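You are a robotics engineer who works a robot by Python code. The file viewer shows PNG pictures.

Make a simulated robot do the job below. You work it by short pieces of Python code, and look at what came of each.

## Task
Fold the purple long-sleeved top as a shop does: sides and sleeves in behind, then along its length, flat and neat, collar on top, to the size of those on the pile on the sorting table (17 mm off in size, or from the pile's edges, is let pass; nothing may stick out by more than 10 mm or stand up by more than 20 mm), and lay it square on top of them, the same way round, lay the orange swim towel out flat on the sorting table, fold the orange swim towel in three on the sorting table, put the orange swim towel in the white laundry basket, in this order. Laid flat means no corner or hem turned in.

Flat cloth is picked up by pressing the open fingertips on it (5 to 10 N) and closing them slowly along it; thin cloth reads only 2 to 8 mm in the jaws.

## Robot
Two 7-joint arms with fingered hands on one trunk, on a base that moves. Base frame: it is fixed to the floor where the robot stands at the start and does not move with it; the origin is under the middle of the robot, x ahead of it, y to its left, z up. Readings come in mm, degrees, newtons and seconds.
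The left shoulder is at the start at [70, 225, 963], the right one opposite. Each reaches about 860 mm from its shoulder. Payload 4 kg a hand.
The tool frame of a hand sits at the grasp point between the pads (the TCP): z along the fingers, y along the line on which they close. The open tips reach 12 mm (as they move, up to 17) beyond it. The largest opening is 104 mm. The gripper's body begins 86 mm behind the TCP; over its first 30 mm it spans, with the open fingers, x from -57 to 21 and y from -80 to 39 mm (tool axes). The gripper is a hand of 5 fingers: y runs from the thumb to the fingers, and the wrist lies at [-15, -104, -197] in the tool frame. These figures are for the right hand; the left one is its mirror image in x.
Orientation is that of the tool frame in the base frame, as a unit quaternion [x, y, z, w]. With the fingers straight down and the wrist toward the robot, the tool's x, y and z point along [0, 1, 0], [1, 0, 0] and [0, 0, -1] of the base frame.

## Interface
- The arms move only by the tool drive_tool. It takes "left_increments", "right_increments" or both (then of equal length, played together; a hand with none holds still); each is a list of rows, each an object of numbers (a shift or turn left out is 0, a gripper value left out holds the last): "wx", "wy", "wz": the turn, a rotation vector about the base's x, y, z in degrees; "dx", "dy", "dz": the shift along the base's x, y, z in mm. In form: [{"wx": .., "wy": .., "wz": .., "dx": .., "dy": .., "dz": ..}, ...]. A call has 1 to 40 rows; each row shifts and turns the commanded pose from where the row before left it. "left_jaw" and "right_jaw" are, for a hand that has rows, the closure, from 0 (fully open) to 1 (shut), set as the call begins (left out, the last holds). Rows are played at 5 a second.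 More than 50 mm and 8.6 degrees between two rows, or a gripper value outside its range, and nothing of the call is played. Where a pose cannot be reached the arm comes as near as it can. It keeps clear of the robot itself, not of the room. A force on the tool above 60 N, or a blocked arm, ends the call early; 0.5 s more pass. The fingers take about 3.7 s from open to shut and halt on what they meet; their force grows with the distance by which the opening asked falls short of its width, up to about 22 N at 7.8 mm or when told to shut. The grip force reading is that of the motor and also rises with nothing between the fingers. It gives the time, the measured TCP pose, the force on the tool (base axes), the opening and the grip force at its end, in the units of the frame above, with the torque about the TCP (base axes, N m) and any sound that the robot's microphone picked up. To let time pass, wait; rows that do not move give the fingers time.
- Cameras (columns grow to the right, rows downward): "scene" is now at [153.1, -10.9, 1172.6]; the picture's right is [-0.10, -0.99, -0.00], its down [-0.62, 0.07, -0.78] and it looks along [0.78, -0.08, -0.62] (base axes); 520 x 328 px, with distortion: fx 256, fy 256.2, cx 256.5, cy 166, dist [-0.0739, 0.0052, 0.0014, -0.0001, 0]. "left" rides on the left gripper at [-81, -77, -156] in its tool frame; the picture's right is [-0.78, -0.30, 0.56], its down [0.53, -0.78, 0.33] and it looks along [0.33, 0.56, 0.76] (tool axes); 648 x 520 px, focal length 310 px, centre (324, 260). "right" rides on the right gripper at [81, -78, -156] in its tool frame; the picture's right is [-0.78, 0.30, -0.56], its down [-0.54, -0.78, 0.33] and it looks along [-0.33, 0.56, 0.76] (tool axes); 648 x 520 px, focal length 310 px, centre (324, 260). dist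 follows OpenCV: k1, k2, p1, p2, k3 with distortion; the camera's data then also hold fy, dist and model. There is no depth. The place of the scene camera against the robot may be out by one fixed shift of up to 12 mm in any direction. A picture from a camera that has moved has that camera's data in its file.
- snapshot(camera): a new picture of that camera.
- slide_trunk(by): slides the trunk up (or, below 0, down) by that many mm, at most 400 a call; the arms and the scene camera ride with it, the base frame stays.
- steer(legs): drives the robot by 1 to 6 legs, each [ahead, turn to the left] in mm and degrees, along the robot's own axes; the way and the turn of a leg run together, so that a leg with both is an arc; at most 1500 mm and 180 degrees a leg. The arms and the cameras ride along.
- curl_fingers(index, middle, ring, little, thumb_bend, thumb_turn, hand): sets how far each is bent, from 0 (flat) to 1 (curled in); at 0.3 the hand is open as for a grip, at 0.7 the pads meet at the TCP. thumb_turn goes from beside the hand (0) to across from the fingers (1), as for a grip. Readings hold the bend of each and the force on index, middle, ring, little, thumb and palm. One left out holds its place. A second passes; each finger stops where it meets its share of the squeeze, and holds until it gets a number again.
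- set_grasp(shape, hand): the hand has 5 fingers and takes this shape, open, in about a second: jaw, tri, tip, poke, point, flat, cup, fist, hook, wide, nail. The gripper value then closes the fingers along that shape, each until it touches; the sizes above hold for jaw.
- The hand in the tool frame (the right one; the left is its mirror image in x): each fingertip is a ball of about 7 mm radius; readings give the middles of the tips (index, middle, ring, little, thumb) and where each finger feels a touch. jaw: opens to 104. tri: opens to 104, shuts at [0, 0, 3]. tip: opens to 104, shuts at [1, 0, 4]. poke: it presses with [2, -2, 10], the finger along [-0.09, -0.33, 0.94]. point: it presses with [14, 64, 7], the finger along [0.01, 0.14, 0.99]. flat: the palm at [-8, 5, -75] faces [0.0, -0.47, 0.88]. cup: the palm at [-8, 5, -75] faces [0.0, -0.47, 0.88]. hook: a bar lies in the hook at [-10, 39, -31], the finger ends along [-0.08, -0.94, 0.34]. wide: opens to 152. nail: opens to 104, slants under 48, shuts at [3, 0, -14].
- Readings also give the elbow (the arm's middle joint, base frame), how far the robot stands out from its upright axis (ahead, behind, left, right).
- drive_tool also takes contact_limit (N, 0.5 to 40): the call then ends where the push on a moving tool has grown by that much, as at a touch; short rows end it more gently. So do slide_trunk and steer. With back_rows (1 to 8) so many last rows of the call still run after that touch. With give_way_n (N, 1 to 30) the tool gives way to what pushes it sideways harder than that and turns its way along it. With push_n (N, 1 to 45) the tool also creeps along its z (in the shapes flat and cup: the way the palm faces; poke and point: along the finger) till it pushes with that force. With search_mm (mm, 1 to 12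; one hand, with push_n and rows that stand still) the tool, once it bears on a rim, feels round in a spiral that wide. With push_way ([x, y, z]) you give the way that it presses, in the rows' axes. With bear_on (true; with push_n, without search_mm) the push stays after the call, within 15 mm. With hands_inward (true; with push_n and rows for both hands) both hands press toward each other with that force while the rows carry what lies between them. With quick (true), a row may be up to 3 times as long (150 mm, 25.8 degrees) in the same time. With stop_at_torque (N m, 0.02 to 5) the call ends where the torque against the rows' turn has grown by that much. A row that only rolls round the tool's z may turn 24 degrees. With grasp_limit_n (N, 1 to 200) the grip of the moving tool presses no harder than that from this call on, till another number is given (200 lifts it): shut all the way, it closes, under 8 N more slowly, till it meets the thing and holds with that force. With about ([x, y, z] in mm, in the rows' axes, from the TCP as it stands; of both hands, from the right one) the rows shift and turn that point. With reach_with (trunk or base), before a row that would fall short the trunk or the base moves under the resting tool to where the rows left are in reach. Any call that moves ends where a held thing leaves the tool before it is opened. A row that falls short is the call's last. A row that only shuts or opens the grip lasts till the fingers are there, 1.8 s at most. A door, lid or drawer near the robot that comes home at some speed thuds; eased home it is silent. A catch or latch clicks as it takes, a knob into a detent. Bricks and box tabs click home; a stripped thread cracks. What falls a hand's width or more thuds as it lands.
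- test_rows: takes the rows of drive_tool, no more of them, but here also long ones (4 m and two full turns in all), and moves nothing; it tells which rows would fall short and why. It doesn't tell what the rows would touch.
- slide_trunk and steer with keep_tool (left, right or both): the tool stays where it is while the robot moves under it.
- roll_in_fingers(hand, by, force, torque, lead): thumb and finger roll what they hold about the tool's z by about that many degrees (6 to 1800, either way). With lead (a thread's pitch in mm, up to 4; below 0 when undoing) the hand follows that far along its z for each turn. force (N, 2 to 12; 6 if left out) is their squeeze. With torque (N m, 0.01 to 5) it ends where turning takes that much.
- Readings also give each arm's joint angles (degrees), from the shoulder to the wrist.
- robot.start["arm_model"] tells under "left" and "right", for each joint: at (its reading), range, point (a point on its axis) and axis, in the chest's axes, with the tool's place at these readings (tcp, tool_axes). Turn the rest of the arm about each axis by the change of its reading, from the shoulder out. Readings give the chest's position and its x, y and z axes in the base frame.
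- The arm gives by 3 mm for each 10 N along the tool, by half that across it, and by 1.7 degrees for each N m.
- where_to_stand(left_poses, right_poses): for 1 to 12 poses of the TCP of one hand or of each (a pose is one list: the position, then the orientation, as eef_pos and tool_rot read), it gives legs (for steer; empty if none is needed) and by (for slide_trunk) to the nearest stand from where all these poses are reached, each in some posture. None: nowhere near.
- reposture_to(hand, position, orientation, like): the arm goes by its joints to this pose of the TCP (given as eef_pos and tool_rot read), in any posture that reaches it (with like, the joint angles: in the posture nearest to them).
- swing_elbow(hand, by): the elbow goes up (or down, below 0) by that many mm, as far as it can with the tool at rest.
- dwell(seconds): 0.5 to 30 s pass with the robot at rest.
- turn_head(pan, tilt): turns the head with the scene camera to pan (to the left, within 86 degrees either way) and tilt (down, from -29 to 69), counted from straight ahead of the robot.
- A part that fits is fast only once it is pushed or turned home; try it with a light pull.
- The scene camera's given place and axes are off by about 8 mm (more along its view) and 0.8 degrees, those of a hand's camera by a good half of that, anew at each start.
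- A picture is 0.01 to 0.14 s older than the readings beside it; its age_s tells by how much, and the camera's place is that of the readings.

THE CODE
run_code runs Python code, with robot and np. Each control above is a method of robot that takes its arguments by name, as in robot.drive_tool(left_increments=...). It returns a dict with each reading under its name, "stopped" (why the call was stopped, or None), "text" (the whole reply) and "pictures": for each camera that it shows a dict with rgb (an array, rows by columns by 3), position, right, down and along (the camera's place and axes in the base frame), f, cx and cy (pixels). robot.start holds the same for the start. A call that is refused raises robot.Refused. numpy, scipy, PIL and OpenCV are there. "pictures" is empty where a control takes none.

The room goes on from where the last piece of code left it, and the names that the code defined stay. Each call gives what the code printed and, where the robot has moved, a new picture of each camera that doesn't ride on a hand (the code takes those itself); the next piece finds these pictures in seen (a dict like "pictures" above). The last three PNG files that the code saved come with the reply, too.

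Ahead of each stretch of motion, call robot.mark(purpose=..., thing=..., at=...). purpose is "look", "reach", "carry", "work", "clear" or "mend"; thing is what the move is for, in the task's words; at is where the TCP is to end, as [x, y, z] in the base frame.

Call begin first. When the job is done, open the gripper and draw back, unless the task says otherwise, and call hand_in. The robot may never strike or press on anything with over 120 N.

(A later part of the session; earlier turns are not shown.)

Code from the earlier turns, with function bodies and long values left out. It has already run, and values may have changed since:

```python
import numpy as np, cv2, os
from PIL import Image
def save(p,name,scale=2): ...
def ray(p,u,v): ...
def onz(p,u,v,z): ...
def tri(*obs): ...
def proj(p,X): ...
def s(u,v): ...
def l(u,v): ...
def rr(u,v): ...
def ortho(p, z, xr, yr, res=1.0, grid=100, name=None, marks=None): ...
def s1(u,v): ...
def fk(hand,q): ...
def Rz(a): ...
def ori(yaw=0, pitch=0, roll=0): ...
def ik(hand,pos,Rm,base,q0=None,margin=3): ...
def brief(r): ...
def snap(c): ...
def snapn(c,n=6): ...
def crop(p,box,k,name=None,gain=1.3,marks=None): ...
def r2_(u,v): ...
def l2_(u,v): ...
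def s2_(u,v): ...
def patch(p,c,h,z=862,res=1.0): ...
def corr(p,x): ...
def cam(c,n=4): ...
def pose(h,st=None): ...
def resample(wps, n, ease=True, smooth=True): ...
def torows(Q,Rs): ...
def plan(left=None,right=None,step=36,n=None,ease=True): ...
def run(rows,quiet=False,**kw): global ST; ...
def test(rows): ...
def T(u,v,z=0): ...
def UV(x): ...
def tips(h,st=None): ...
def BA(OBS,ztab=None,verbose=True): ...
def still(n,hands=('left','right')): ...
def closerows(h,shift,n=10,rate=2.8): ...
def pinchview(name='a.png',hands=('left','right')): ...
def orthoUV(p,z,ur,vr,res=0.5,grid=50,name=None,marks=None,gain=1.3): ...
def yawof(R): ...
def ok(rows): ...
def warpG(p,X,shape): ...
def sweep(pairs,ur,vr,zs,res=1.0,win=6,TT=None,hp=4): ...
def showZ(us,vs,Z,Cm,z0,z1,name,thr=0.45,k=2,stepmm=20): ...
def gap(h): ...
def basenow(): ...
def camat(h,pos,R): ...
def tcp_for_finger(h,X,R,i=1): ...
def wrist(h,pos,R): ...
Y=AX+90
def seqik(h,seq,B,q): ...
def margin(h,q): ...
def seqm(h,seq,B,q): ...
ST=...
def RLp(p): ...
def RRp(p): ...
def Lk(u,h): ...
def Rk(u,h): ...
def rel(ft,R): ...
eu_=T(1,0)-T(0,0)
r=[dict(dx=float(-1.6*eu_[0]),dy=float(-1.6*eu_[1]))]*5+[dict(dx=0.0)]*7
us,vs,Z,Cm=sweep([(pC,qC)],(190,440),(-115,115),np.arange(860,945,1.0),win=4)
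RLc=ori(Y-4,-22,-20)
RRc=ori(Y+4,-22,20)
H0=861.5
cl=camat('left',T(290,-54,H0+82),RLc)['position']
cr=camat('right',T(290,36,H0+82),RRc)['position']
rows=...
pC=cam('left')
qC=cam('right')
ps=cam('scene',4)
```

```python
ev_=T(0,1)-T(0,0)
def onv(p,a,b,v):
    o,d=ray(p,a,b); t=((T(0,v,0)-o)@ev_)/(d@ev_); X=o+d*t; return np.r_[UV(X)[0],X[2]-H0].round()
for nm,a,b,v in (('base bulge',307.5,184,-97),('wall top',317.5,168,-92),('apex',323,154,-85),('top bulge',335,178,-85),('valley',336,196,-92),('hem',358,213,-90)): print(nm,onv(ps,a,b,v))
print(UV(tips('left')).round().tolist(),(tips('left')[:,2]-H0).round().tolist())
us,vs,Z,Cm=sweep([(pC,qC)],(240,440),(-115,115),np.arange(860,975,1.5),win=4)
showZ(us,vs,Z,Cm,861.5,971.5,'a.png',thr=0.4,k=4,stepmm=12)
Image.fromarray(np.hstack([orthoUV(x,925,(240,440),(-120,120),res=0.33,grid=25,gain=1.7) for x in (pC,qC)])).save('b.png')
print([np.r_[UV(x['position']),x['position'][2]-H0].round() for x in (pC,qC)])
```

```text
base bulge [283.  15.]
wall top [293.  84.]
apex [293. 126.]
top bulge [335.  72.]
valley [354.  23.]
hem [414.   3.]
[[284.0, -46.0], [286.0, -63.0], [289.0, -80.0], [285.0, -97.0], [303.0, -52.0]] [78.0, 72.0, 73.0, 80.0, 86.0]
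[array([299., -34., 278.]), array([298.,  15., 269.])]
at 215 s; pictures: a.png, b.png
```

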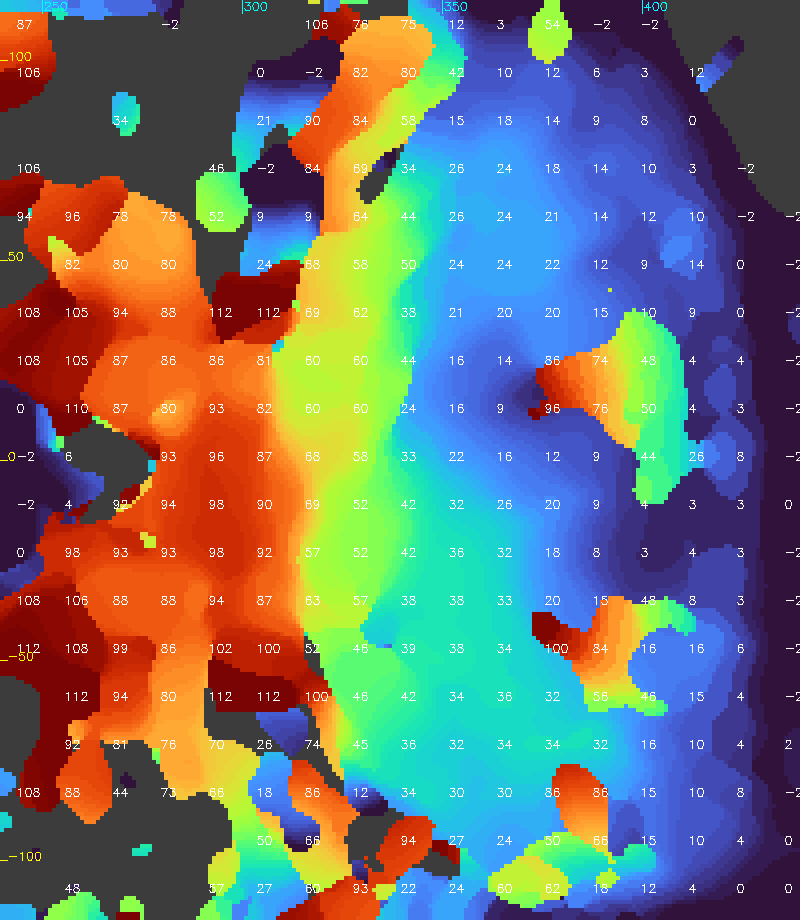

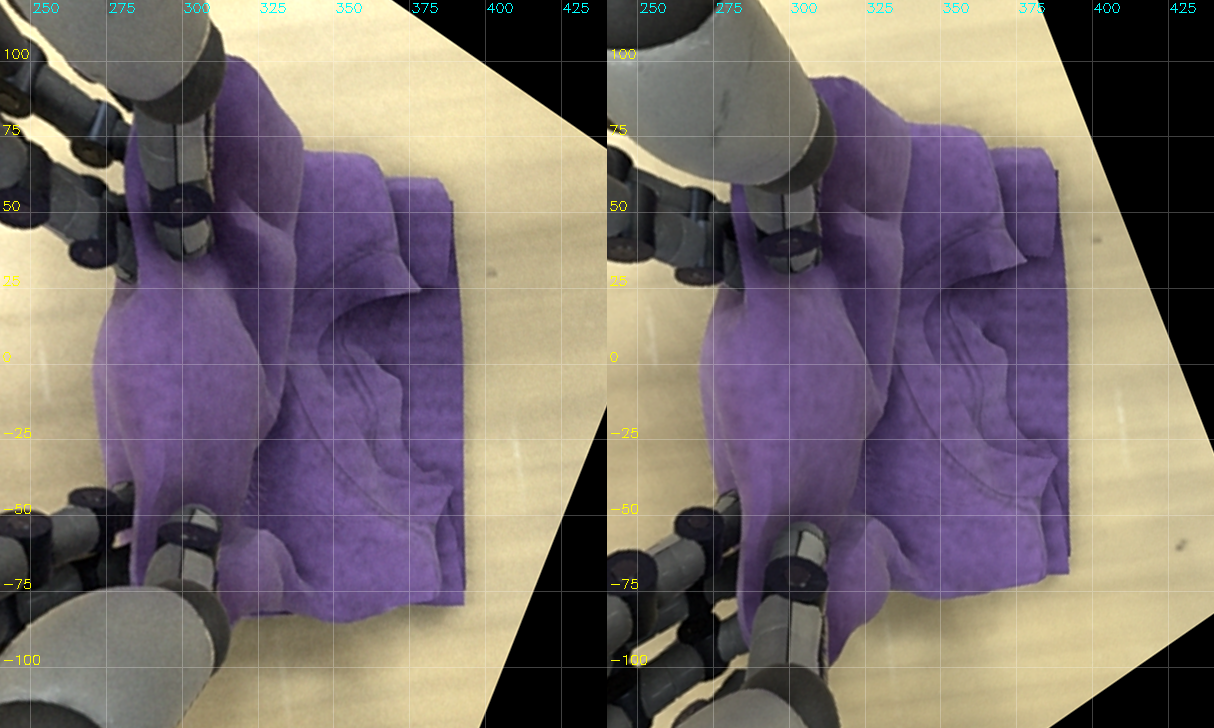

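```python
RLd=ori(Y-4,-22,-23); RRd=ori(Y+4,-22,23)
r=plan(left=[(T(294,-54,H0+82),RLc)],n=8)
r2=None
run(r,left_jaw=0.5,quiet=True)
r2=plan(left=[(T(296,-51,H0+54),RLd)],n=4)
if ok(r2): run(r2)
print(UV(tips('left')).round().tolist(),(tips('left')[:,2]-H0).round().tolist())
pC=cam('left'); qC=cam('right'); ps=cam('scene',4)
Image.fromarray(np.hstack([crop(x,(180,170,600,520) if i==0 else (50,170,470,520),2,gain=1.6) for i,x in enumerate((pC,qC))])).save('a.png')
crop(ps,(270,100,400,225),8,'s.png',gain=1.8)
```

```text
t 219.4 stop None base [274.2, -424.8, 27.5] chest [275.3, -426.3, 1205.9]
  left [ 777.5 -336.2  915.1] [0.067, 0.961, -0.206, 0.174] F [-0.4  1.6 -1.4] w 51.8 gf 0.1 ff [0.1, 0.1, 0.0, 0.1, 0.1, 0.0] q [75, -2, -91, 90, 51, -92, 153]
  right [ 864.3 -341.   943.5] [0.071, 0.964, -0.181, -0.179] F [0.1 0.8 0.6] w 0.0 gf 22.2 ff [0.0, 0.1, 0.1, 0.1, 0.0, 0.0] q [71, 35, -65, 69, 92, -90, -17]
[[266.0, -41.0], [267.0, -58.0], [267.0, -73.0], [262.0, -92.0], [329.0, -52.0]] [40.0, 35.0, 32.0, 35.0, 64.0]
at 219 s; pictures: scene, a.png, s.png
```

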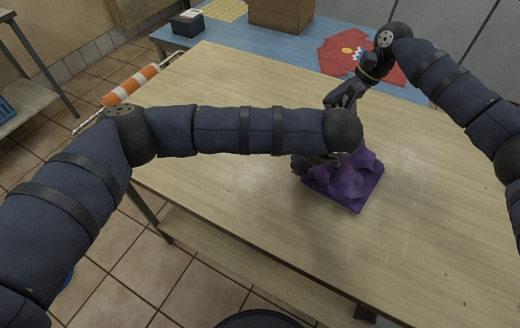

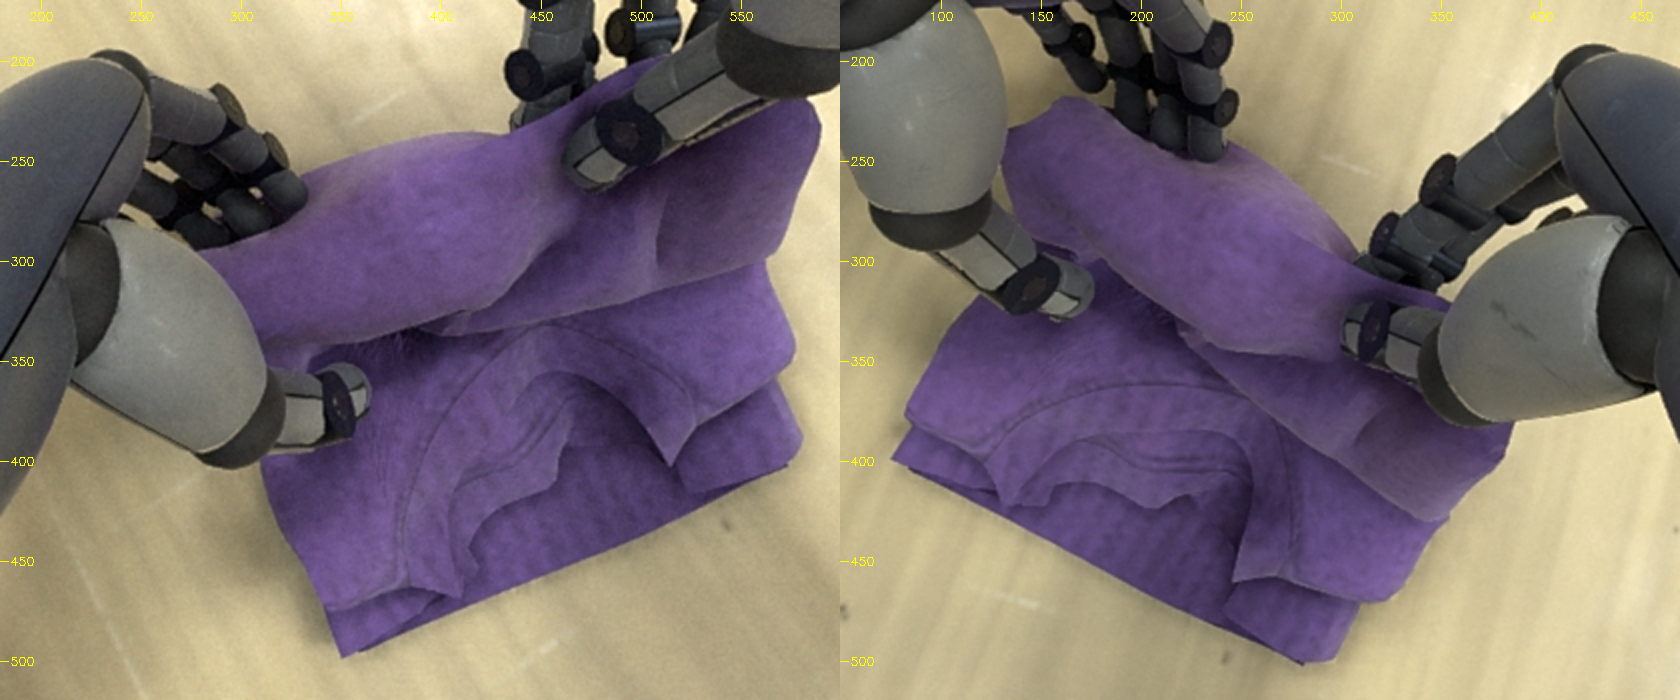

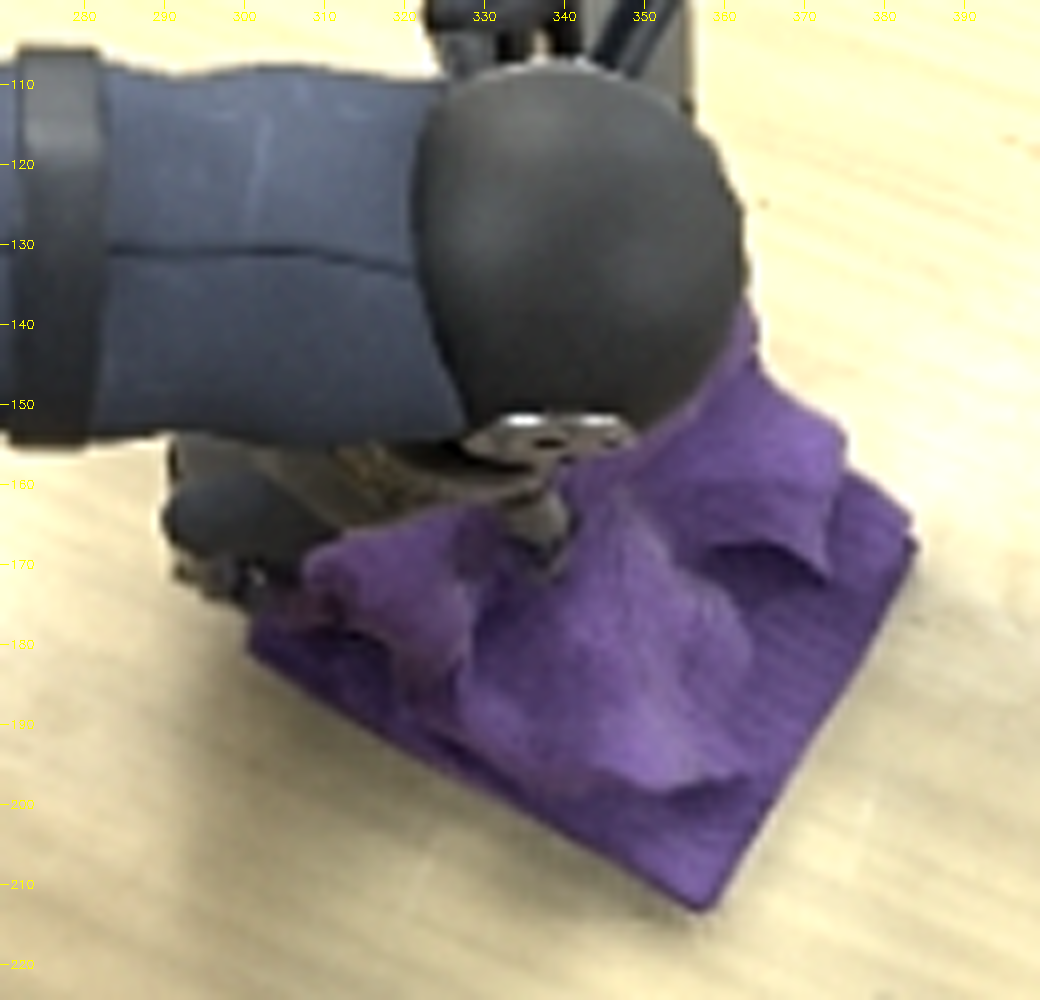

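```python
for nm,a,b,v in (('base',300.5,180,-97),('corner top',308,169,-92),('top bulge',328,172,-85),('valley',328,195,-95),('hem',357.5,213.5,-90)): print(nm,onv(ps,a,b,v))
us,vs,Z,Cm=sweep([(pC,qC)],(240,440),(-115,115),np.arange(860,975,1.5),win=4)
showZ(us,vs,Z,Cm,861.5,971.5,'a.png',thr=0.4,k=4,stepmm=12)
Image.fromarray(np.hstack([orthoUV(x,915,(240,440),(-120,120),res=0.33,grid=25,gain=1.7) for x in (pC,qC)])).save('b.png')
```

```text
base [263.  16.]
corner top [273.  64.]
top bulge [316.  80.]
valley [337.  15.]
hem [414.   1.]
at 219 s; pictures: a.png, b.png
```

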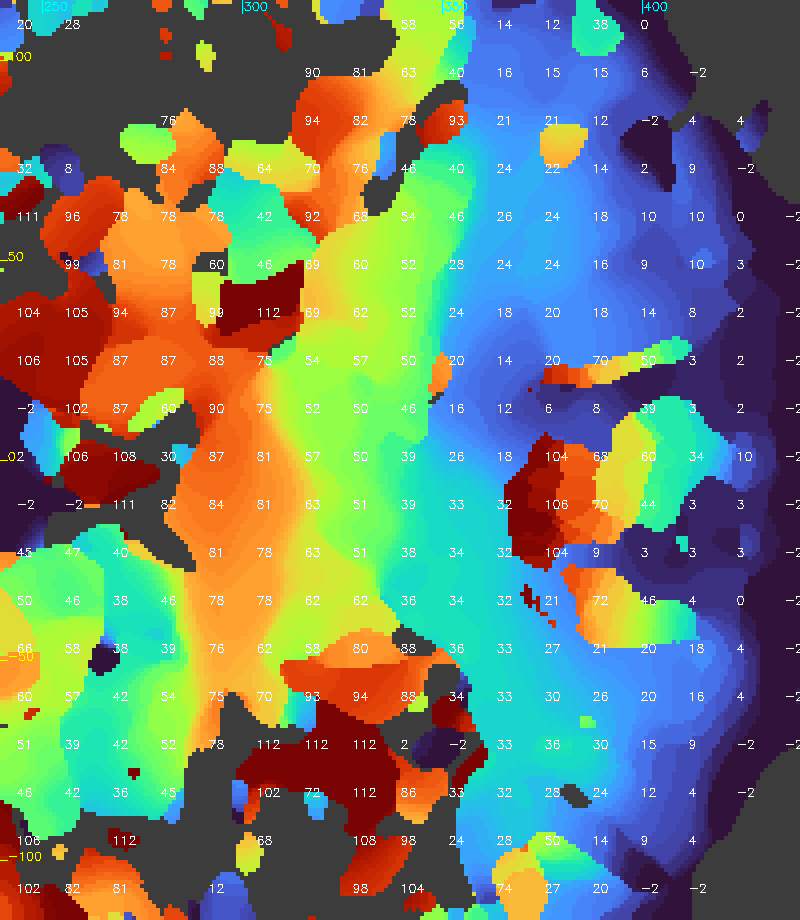

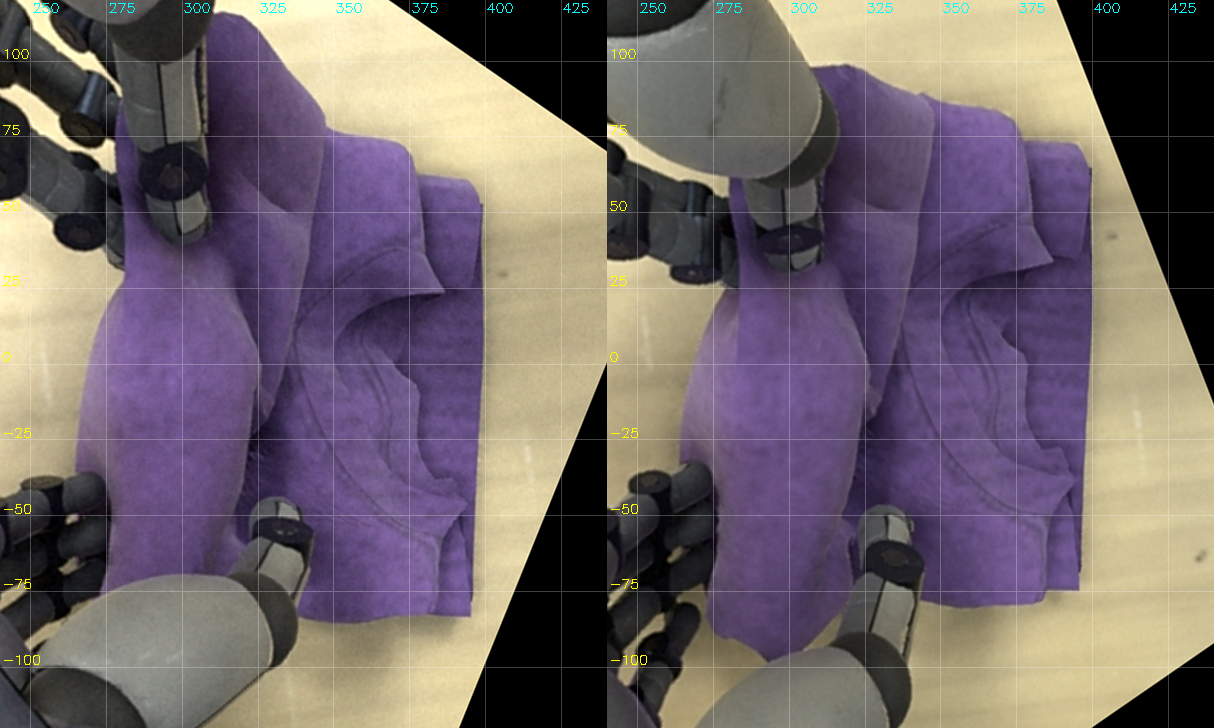

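```python
run(plan(left=[(T(289,-51,H0+54),RLd)],n=3),left_jaw=0.37,quiet=True)
r2=plan(left=[(T(289,-51,H0+35),RLd)],n=3)
if ok(r2):
    run(r2,quiet=True)
    print(UV(tips('left')).round().tolist(),(tips('left')[:,2]-H0).round().tolist())
    pB=cam('left'); qB=cam('right')
    r=[dict(dx=0.0)]*3+[dict(dx=float(.6*eu_[0]),dy=float(.6*eu_[1]),dz=1.8)]*7+[dict(dx=0.0)]*2
    run(dict(left_increments=r),left_jaw=1); print(gap('left'),ST['left_fingertips'])
pC=cam('left'); qC=cam('right'); ps=cam('scene',4)
Image.fromarray(np.vstack([np.hstack([crop(x,(180,170,600,520) if i==0 else (50,170,470,520),2,gain=1.6) for i,x in enumerate(y)]) for y in ((pB,qB),(pC,qC))])).save('a.png')
crop(ps,(270,100,400,225),8,'s.png',gain=1.8)
```

```text
[[252.0, -42.0], [253.0, -57.0], [254.0, -74.0], [250.0, -92.0], [328.0, -52.0]] [20.0, 14.0, 11.0, 15.0, 49.0]
t 227.0 stop None base [274.2, -424.8, 27.5] chest [275.3, -426.4, 1205.8]
  left [ 777.8 -333.1  909.5] [0.063, 0.96, -0.209, 0.176] F [ 0.3 -0.6 -2.4] w 0.0 gf 22.1 ff [0.0, 0.1, 0.0, 0.0, 0.0, 0.0] q [74, -2, -90, 90, 50, -91, 153]
  right [ 864.3 -341.   943.4] [0.072, 0.964, -0.181, -0.18] F [0.4 0.7 1. ] w 0.0 gf 21.9 ff [0.0, 0.1, 0.0, 0.0, 0.0, 0.0] q [71, 35, -65, 69, 92, -90, -17]
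21.5 [[-6.7, 4.6, 4.9], [11.8, 3.9, 3.4], [27.3, -0.1, 0.2], [41.6, 41.2, -12.1], [0.1, -16.9, 3.8]]
at 227 s; pictures: scene, a.png, s.png
```

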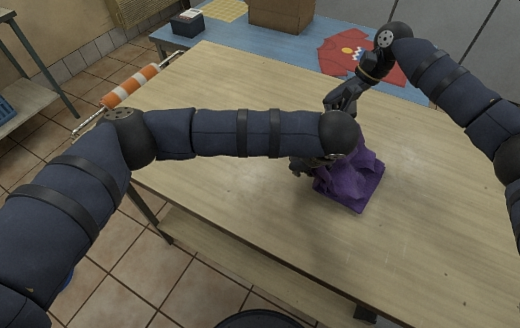

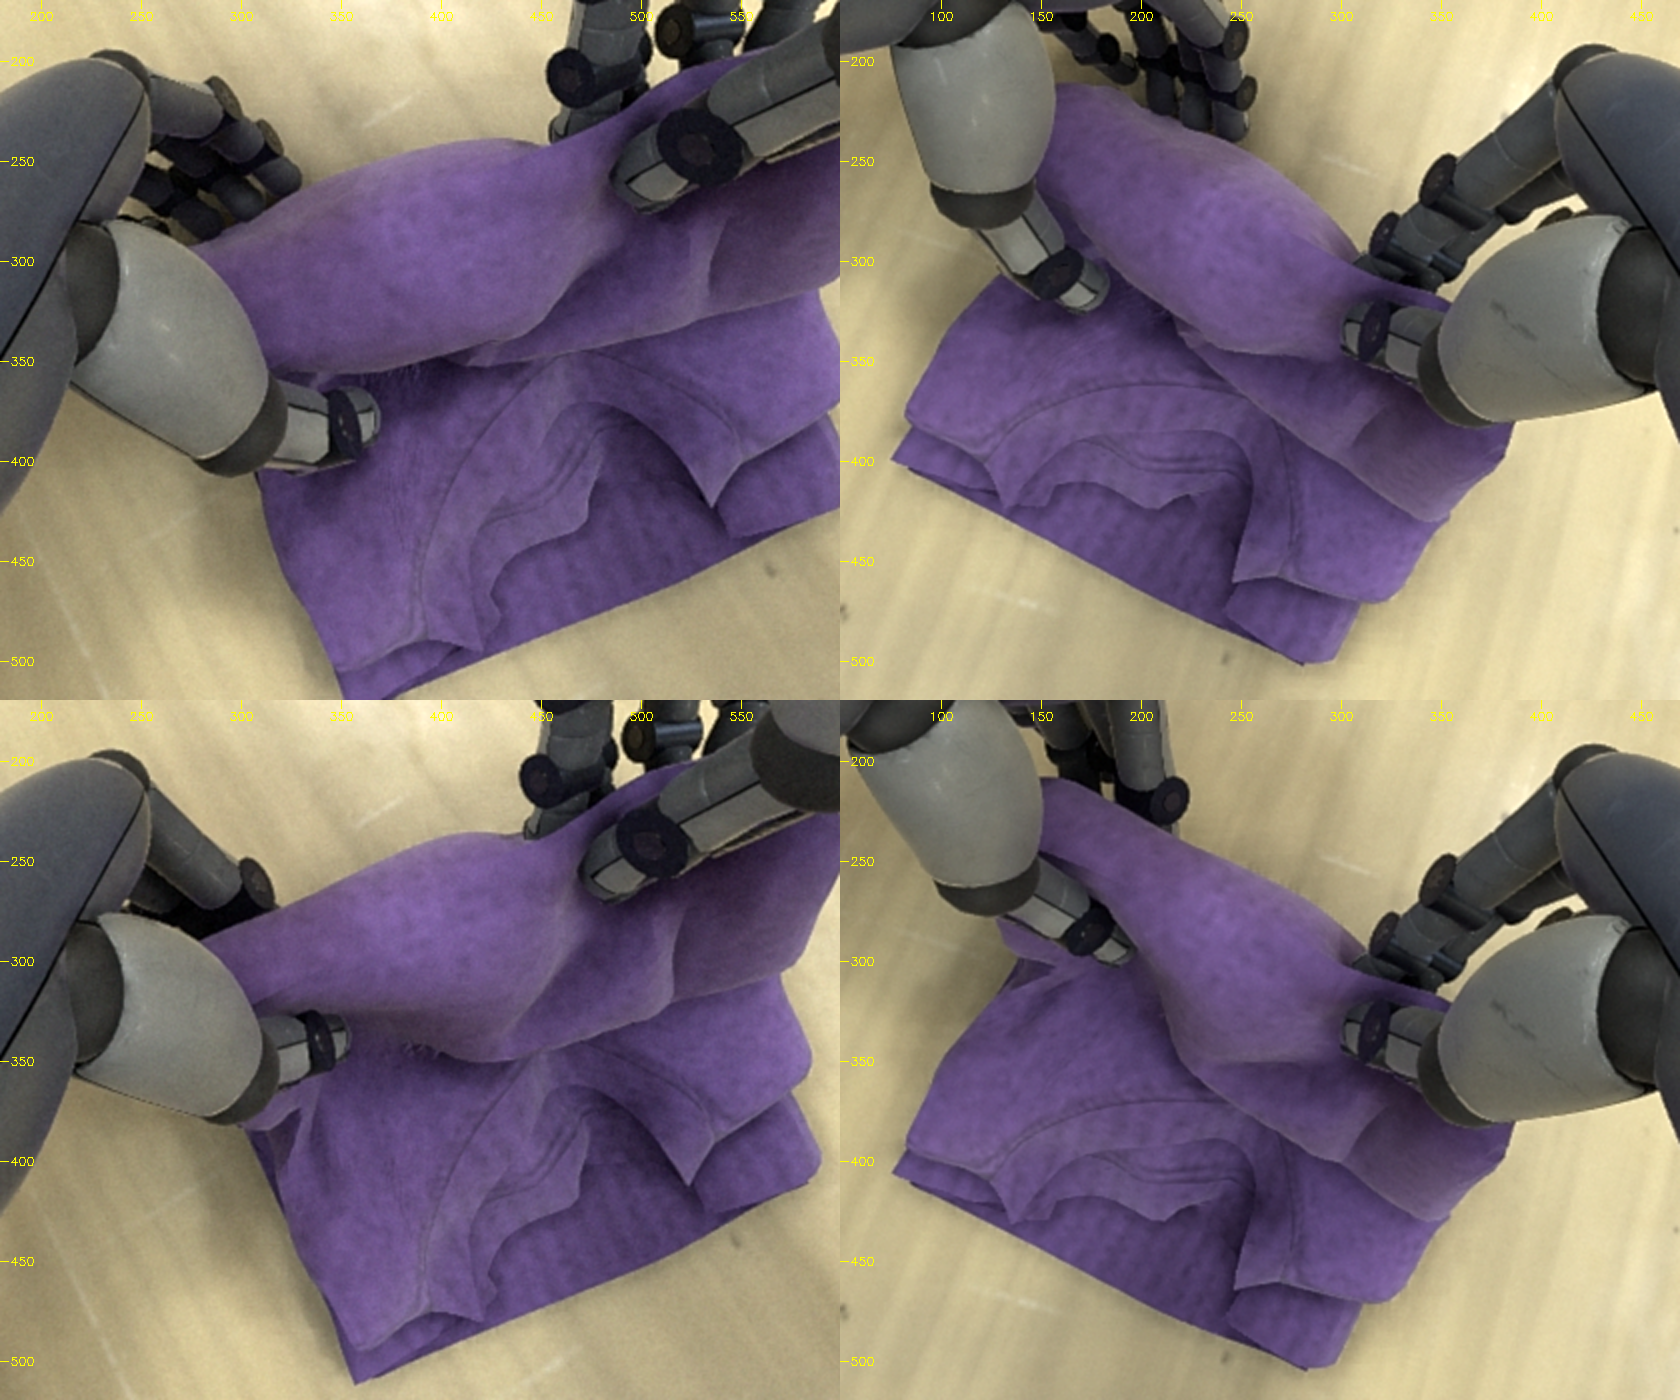

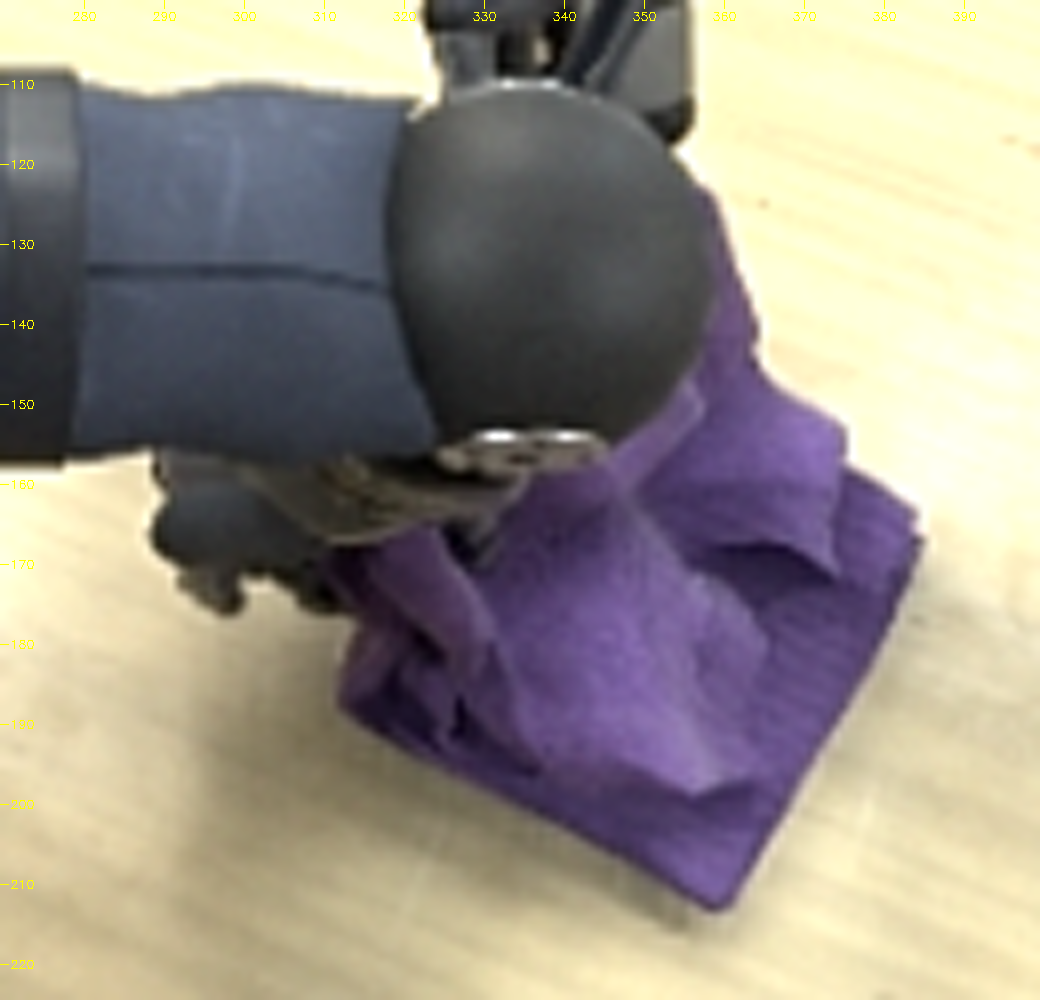

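```python
run(plan(right=[(T(290,34,H0+82),RRc)],n=10),right_jaw=0.36,quiet=True)
r2=plan(right=[(T(289,28,H0+55),RRd),(T(289,28,H0+38),RRd)],n=5)
if ok(r2):
    run(r2)
    print(UV(tips('right')).round().tolist(),(tips('right')[:,2]-H0).round().tolist(),gap('left'))
pC=cam('left'); qC=cam('right'); ps=cam('scene',4)
Image.fromarray(np.hstack([crop(x,(228,150,648,500) if i==0 else (50,150,470,500),2,gain=1.6) for i,x in enumerate((pC,qC))])).save('a.png')
us,vs,Z,Cm=sweep([(pC,qC)],(240,440),(-115,115),np.arange(860,975,1.5),win=4)
showZ(us,vs,Z,Cm,861.5,971.5,'b.png',thr=0.4,k=4,stepmm=12)
```

```text
t 232.3 stop None base [274.2, -424.8, 27.5] chest [275.3, -426.4, 1205.8]
  left [ 777.8 -333.1  909.3] [0.063, 0.96, -0.209, 0.176] F [ 0.4 -0.6 -2.4] w 0.0 gf 21.9 ff [0.1, 0.1, 0.0, 0.0, 0.0, 0.0] q [74, -2, -90, 90, 50, -91, 153]
  right [ 854.9 -339.7  900.6] [0.074, 0.96, -0.181, -0.2] F [1.  1.8 1.1] w 66.8 gf 0.0 ff [0.0, 0.0, 0.0, 0.0, 0.0, 0.1] q [66, 34, -65, 67, 92, -87, -19]
[[252.0, 18.0], [253.0, 33.0], [252.0, 49.0], [250.0, 68.0], [327.0, 28.0]] [22.0, 16.0, 13.0, 19.0, 53.0] 21.5
at 232 s; pictures: scene, a.png, b.png
```

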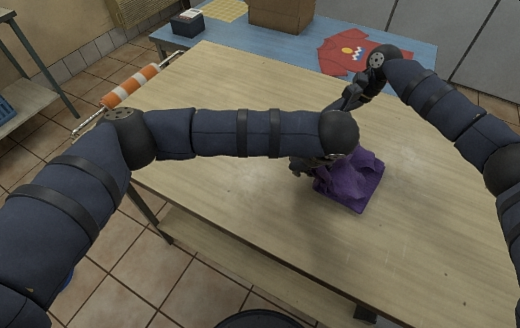

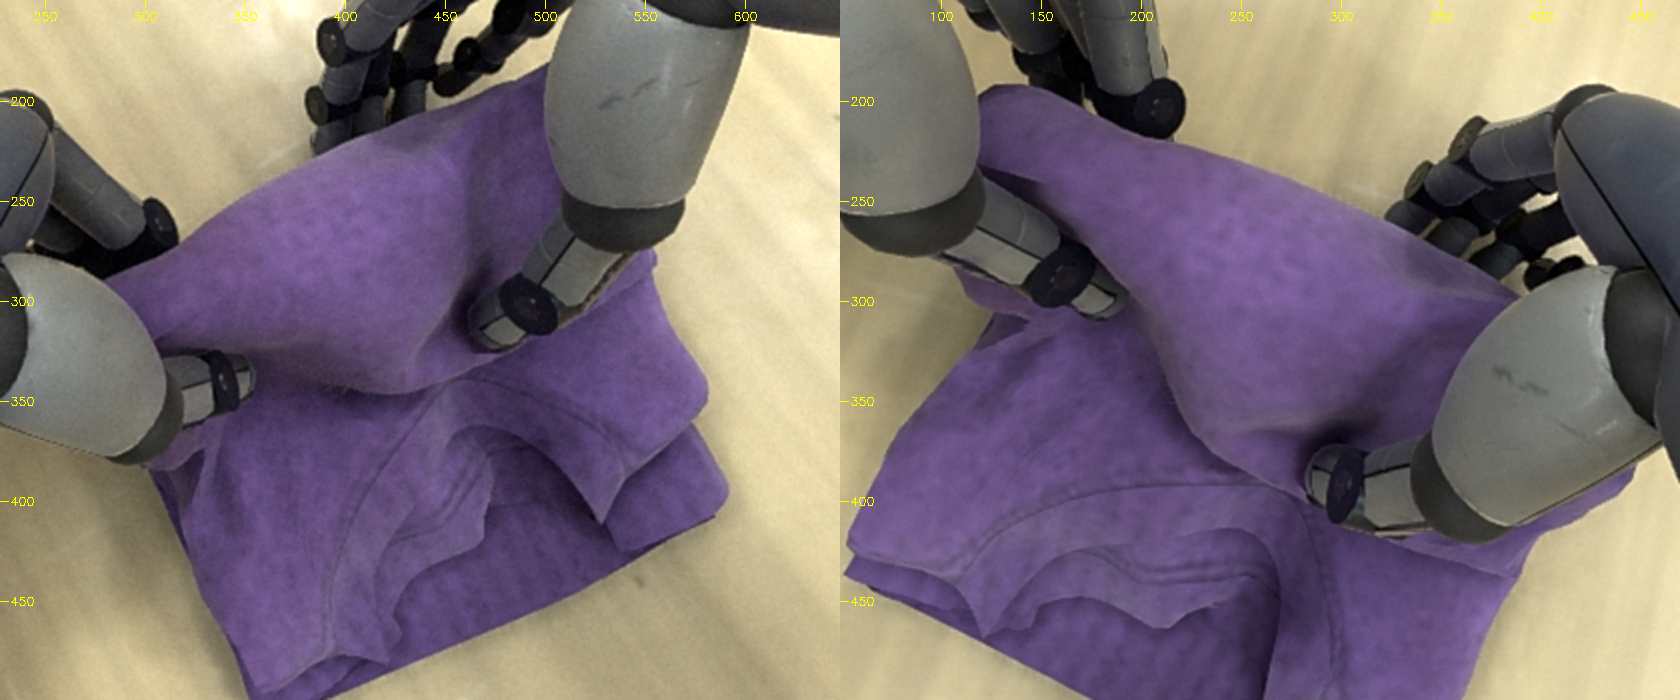

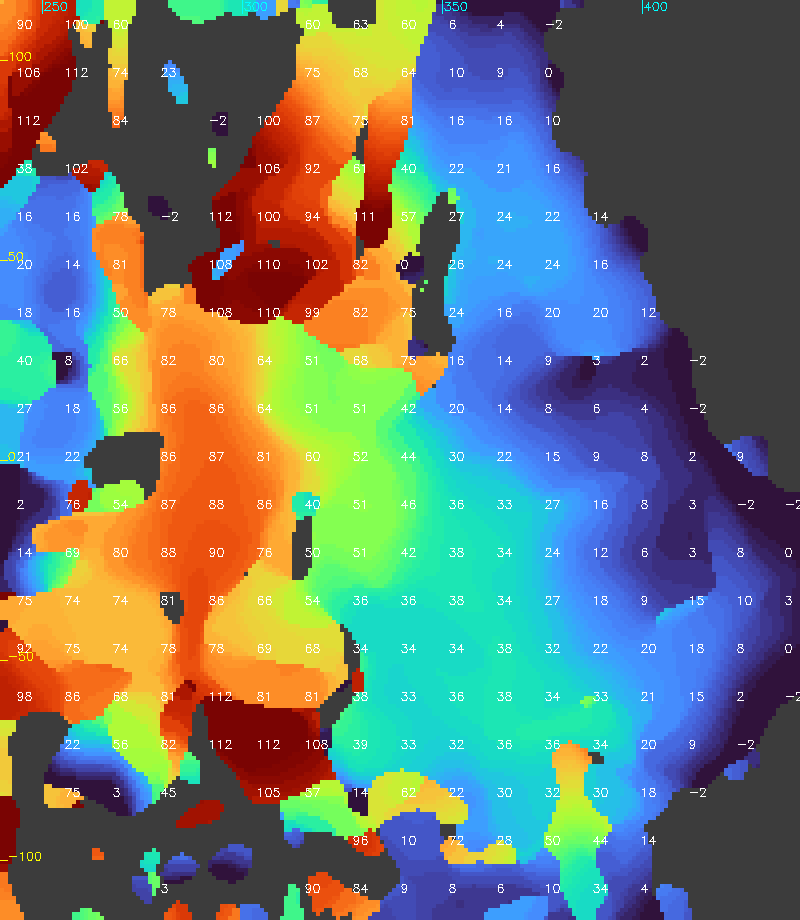

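```python
r=[dict(dx=0.0)]*3+[dict(dx=float(.6*eu_[0]),dy=float(.6*eu_[1]),dz=1.3)]*7+[dict(dx=0.0)]*3
run(dict(right_increments=r),right_jaw=1); print(gap('right'),ST['right_fingertips'])
robot.mark(purpose='carry',thing='purple long-sleeved top',at=[722,-1030,935])
rows=plan(left=[(T(306,-51,H0+112),RLd)],right=[(T(306,28,H0+112),RRd)],n=6)
if gap('right')>15 and ok(rows):
    run(rows); print(gap('left'),gap('right'))
pC=cam('left'); qC=cam('right'); ps=cam('scene',4)
Image.fromarray(np.hstack([crop(x,(228,150,648,500) if i==0 else (50,150,470,500),2,gain=1.6) for i,x in enumerate((pC,qC))])).save('a.png')
crop(ps,(280,110,400,225),9,'s.png',gain=2.0)
```

```text
t 237.7 stop None base [274.2, -424.8, 27.5] chest [275.3, -426.4, 1205.8]
  left [ 777.7 -333.   909.4] [0.062, 0.96, -0.209, 0.177] F [ 0.2 -0.7 -2.1] w 0.0 gf 22.1 ff [0.1, 0.0, 0.0, 0.0, 0.0, 0.1] q [74, -2, -90, 90, 50, -91, 153]
  right [ 854.1 -344.1  909.2] [0.074, 0.96, -0.181, -0.2] F [ 0.2  2.5 -0.4] w 0.0 gf 22.1 ff [0.0, 0.0, 0.0, 0.1, 0.1, 0.0] q [67, 35, -65, 68, 92, -88, -18]
20.0 [[5.0, 5.1, 4.9], [-13.0, 1.1, 5.2], [-27.4, -0.6, -0.6], [-42.3, 39.7, -11.9], [-0.9, -14.9, 3.5]]
t 239.3 stop None base [274.2, -424.8, 27.5] chest [275.2, -426.3, 1205.2]
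  left [ 775.  -345.7  973.8] [0.066, 0.961, -0.206, 0.174] F [ 0.6 -1.3 -1.6] w 0.0 gf 22.4 ff [0.0, 0.1, 0.0, 0.0, 0.1, 0.0] q [80, -4, -85, 91, 55, -98, 153]
  right [ 853.5 -357.6  973.7] [0.073, 0.959, -0.18, -0.206] F [0.  1.4 0.8] w 0.0 gf 21.7 ff [0.1, 0.0, 0.0, 0.0, 0.0, 0.1] q [71, 38, -62, 72, 95, -94, -14]
21.5 19.5
at 240 s; pictures: scene, a.png, s.png
```

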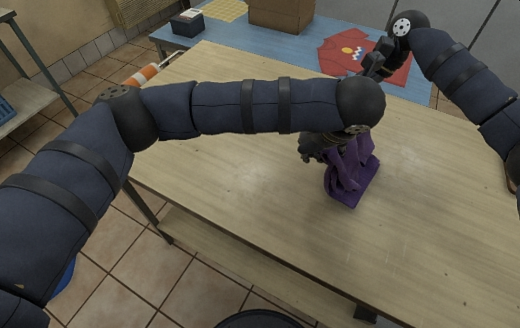

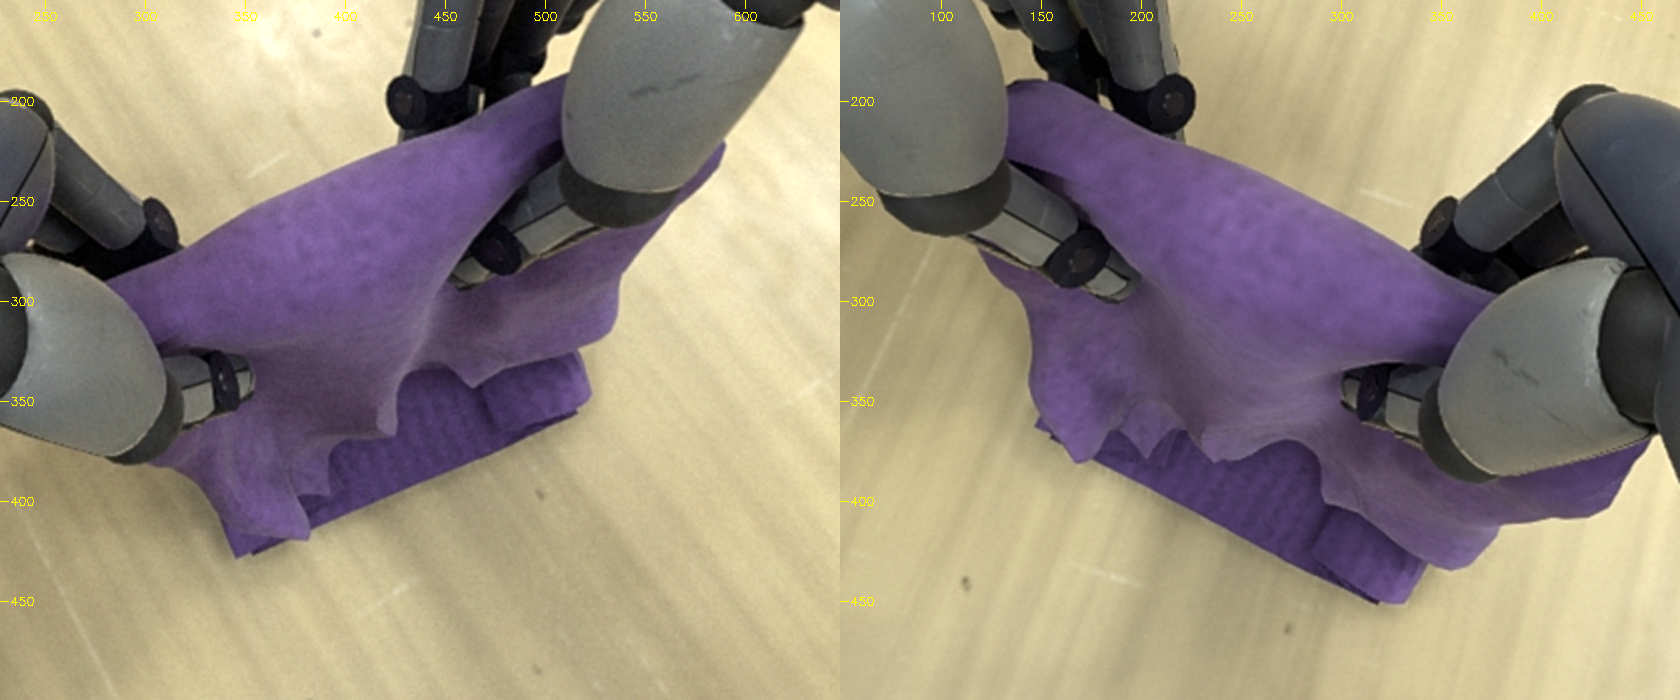

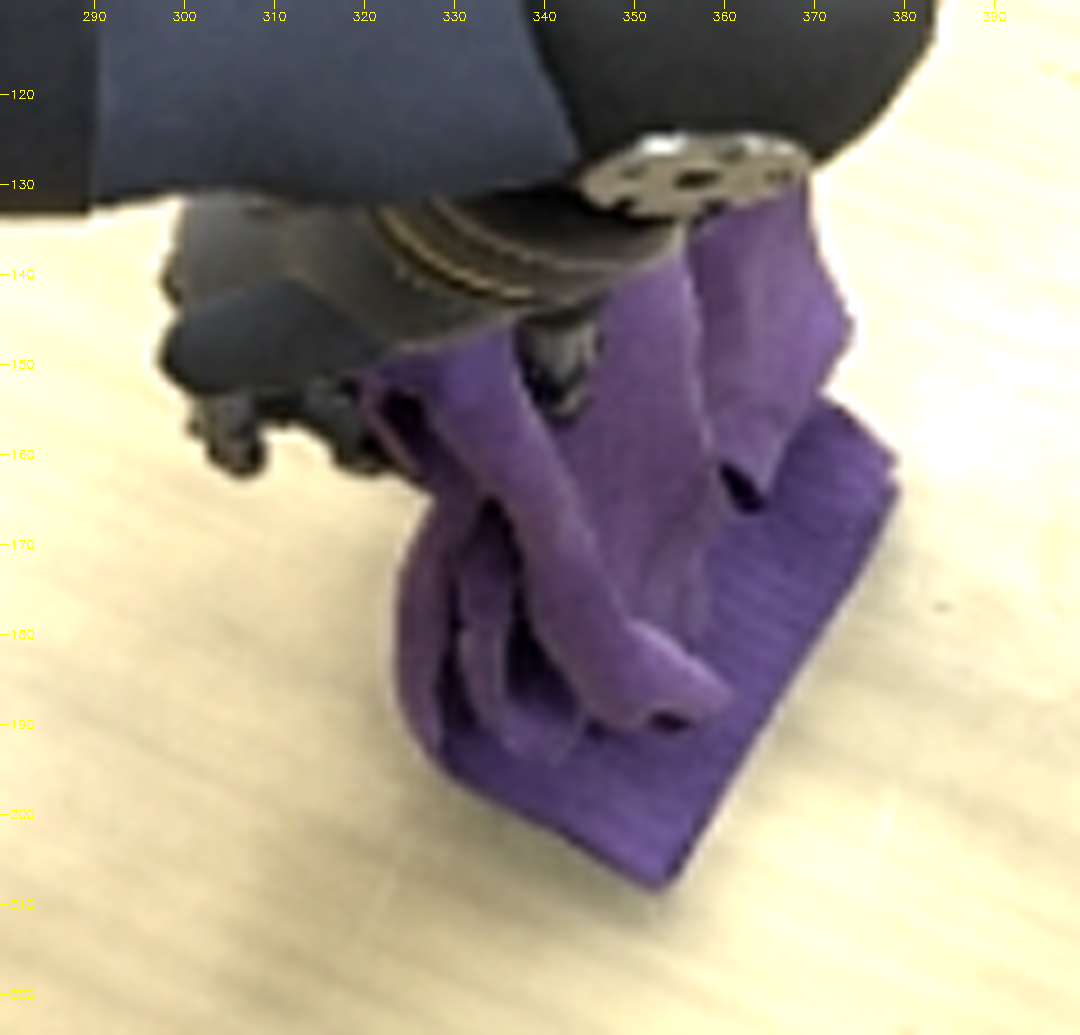

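```python
rows=plan(left=[(T(312,-53,H0+170),RLd),(T(312,-54,1105),RLd)],right=[(T(312,30,H0+170),RRd),(T(312,31,1105),RRd)],n=9)
if ok(rows):
    run(rows); print(gap('left'),gap('right'))
pC=cam('left'); qC=cam('right'); ps=cam('scene',4)
Image.fromarray(np.hstack([crop(x,(228,150,648,500) if i==0 else (50,150,470,500),2,gain=1.6) for i,x in enumerate((pC,qC))])).save('a.png')
crop(ps,(290,60,430,210),7,'s.png',gain=2.0)
```

```text
t 242.6 stop None base [274.2, -424.8, 27.5] chest [275.4, -426.3, 1205.6]
  left [ 771.6 -352.3 1105.3] [0.066, 0.961, -0.206, 0.174] F [ 1.9  0.6 -2.1] w 0.0 gf 22.1 ff [0.0, 0.0, 0.0, 0.0, 0.0, 0.0] q [106, -4, -88, 89, 81, -94, 154]
  right [ 856.1 -364.1 1104.4] [0.078, 0.959, -0.18, -0.203] F [-1.5  0.2  1.9] w 0.0 gf 22.2 ff [0.1, 0.0, 0.0, 0.1, 0.0, 0.0] q [85, 37, -61, 70, 101, -105, -9]
21.5 19.6
at 243 s; pictures: scene, a.png, s.png
```

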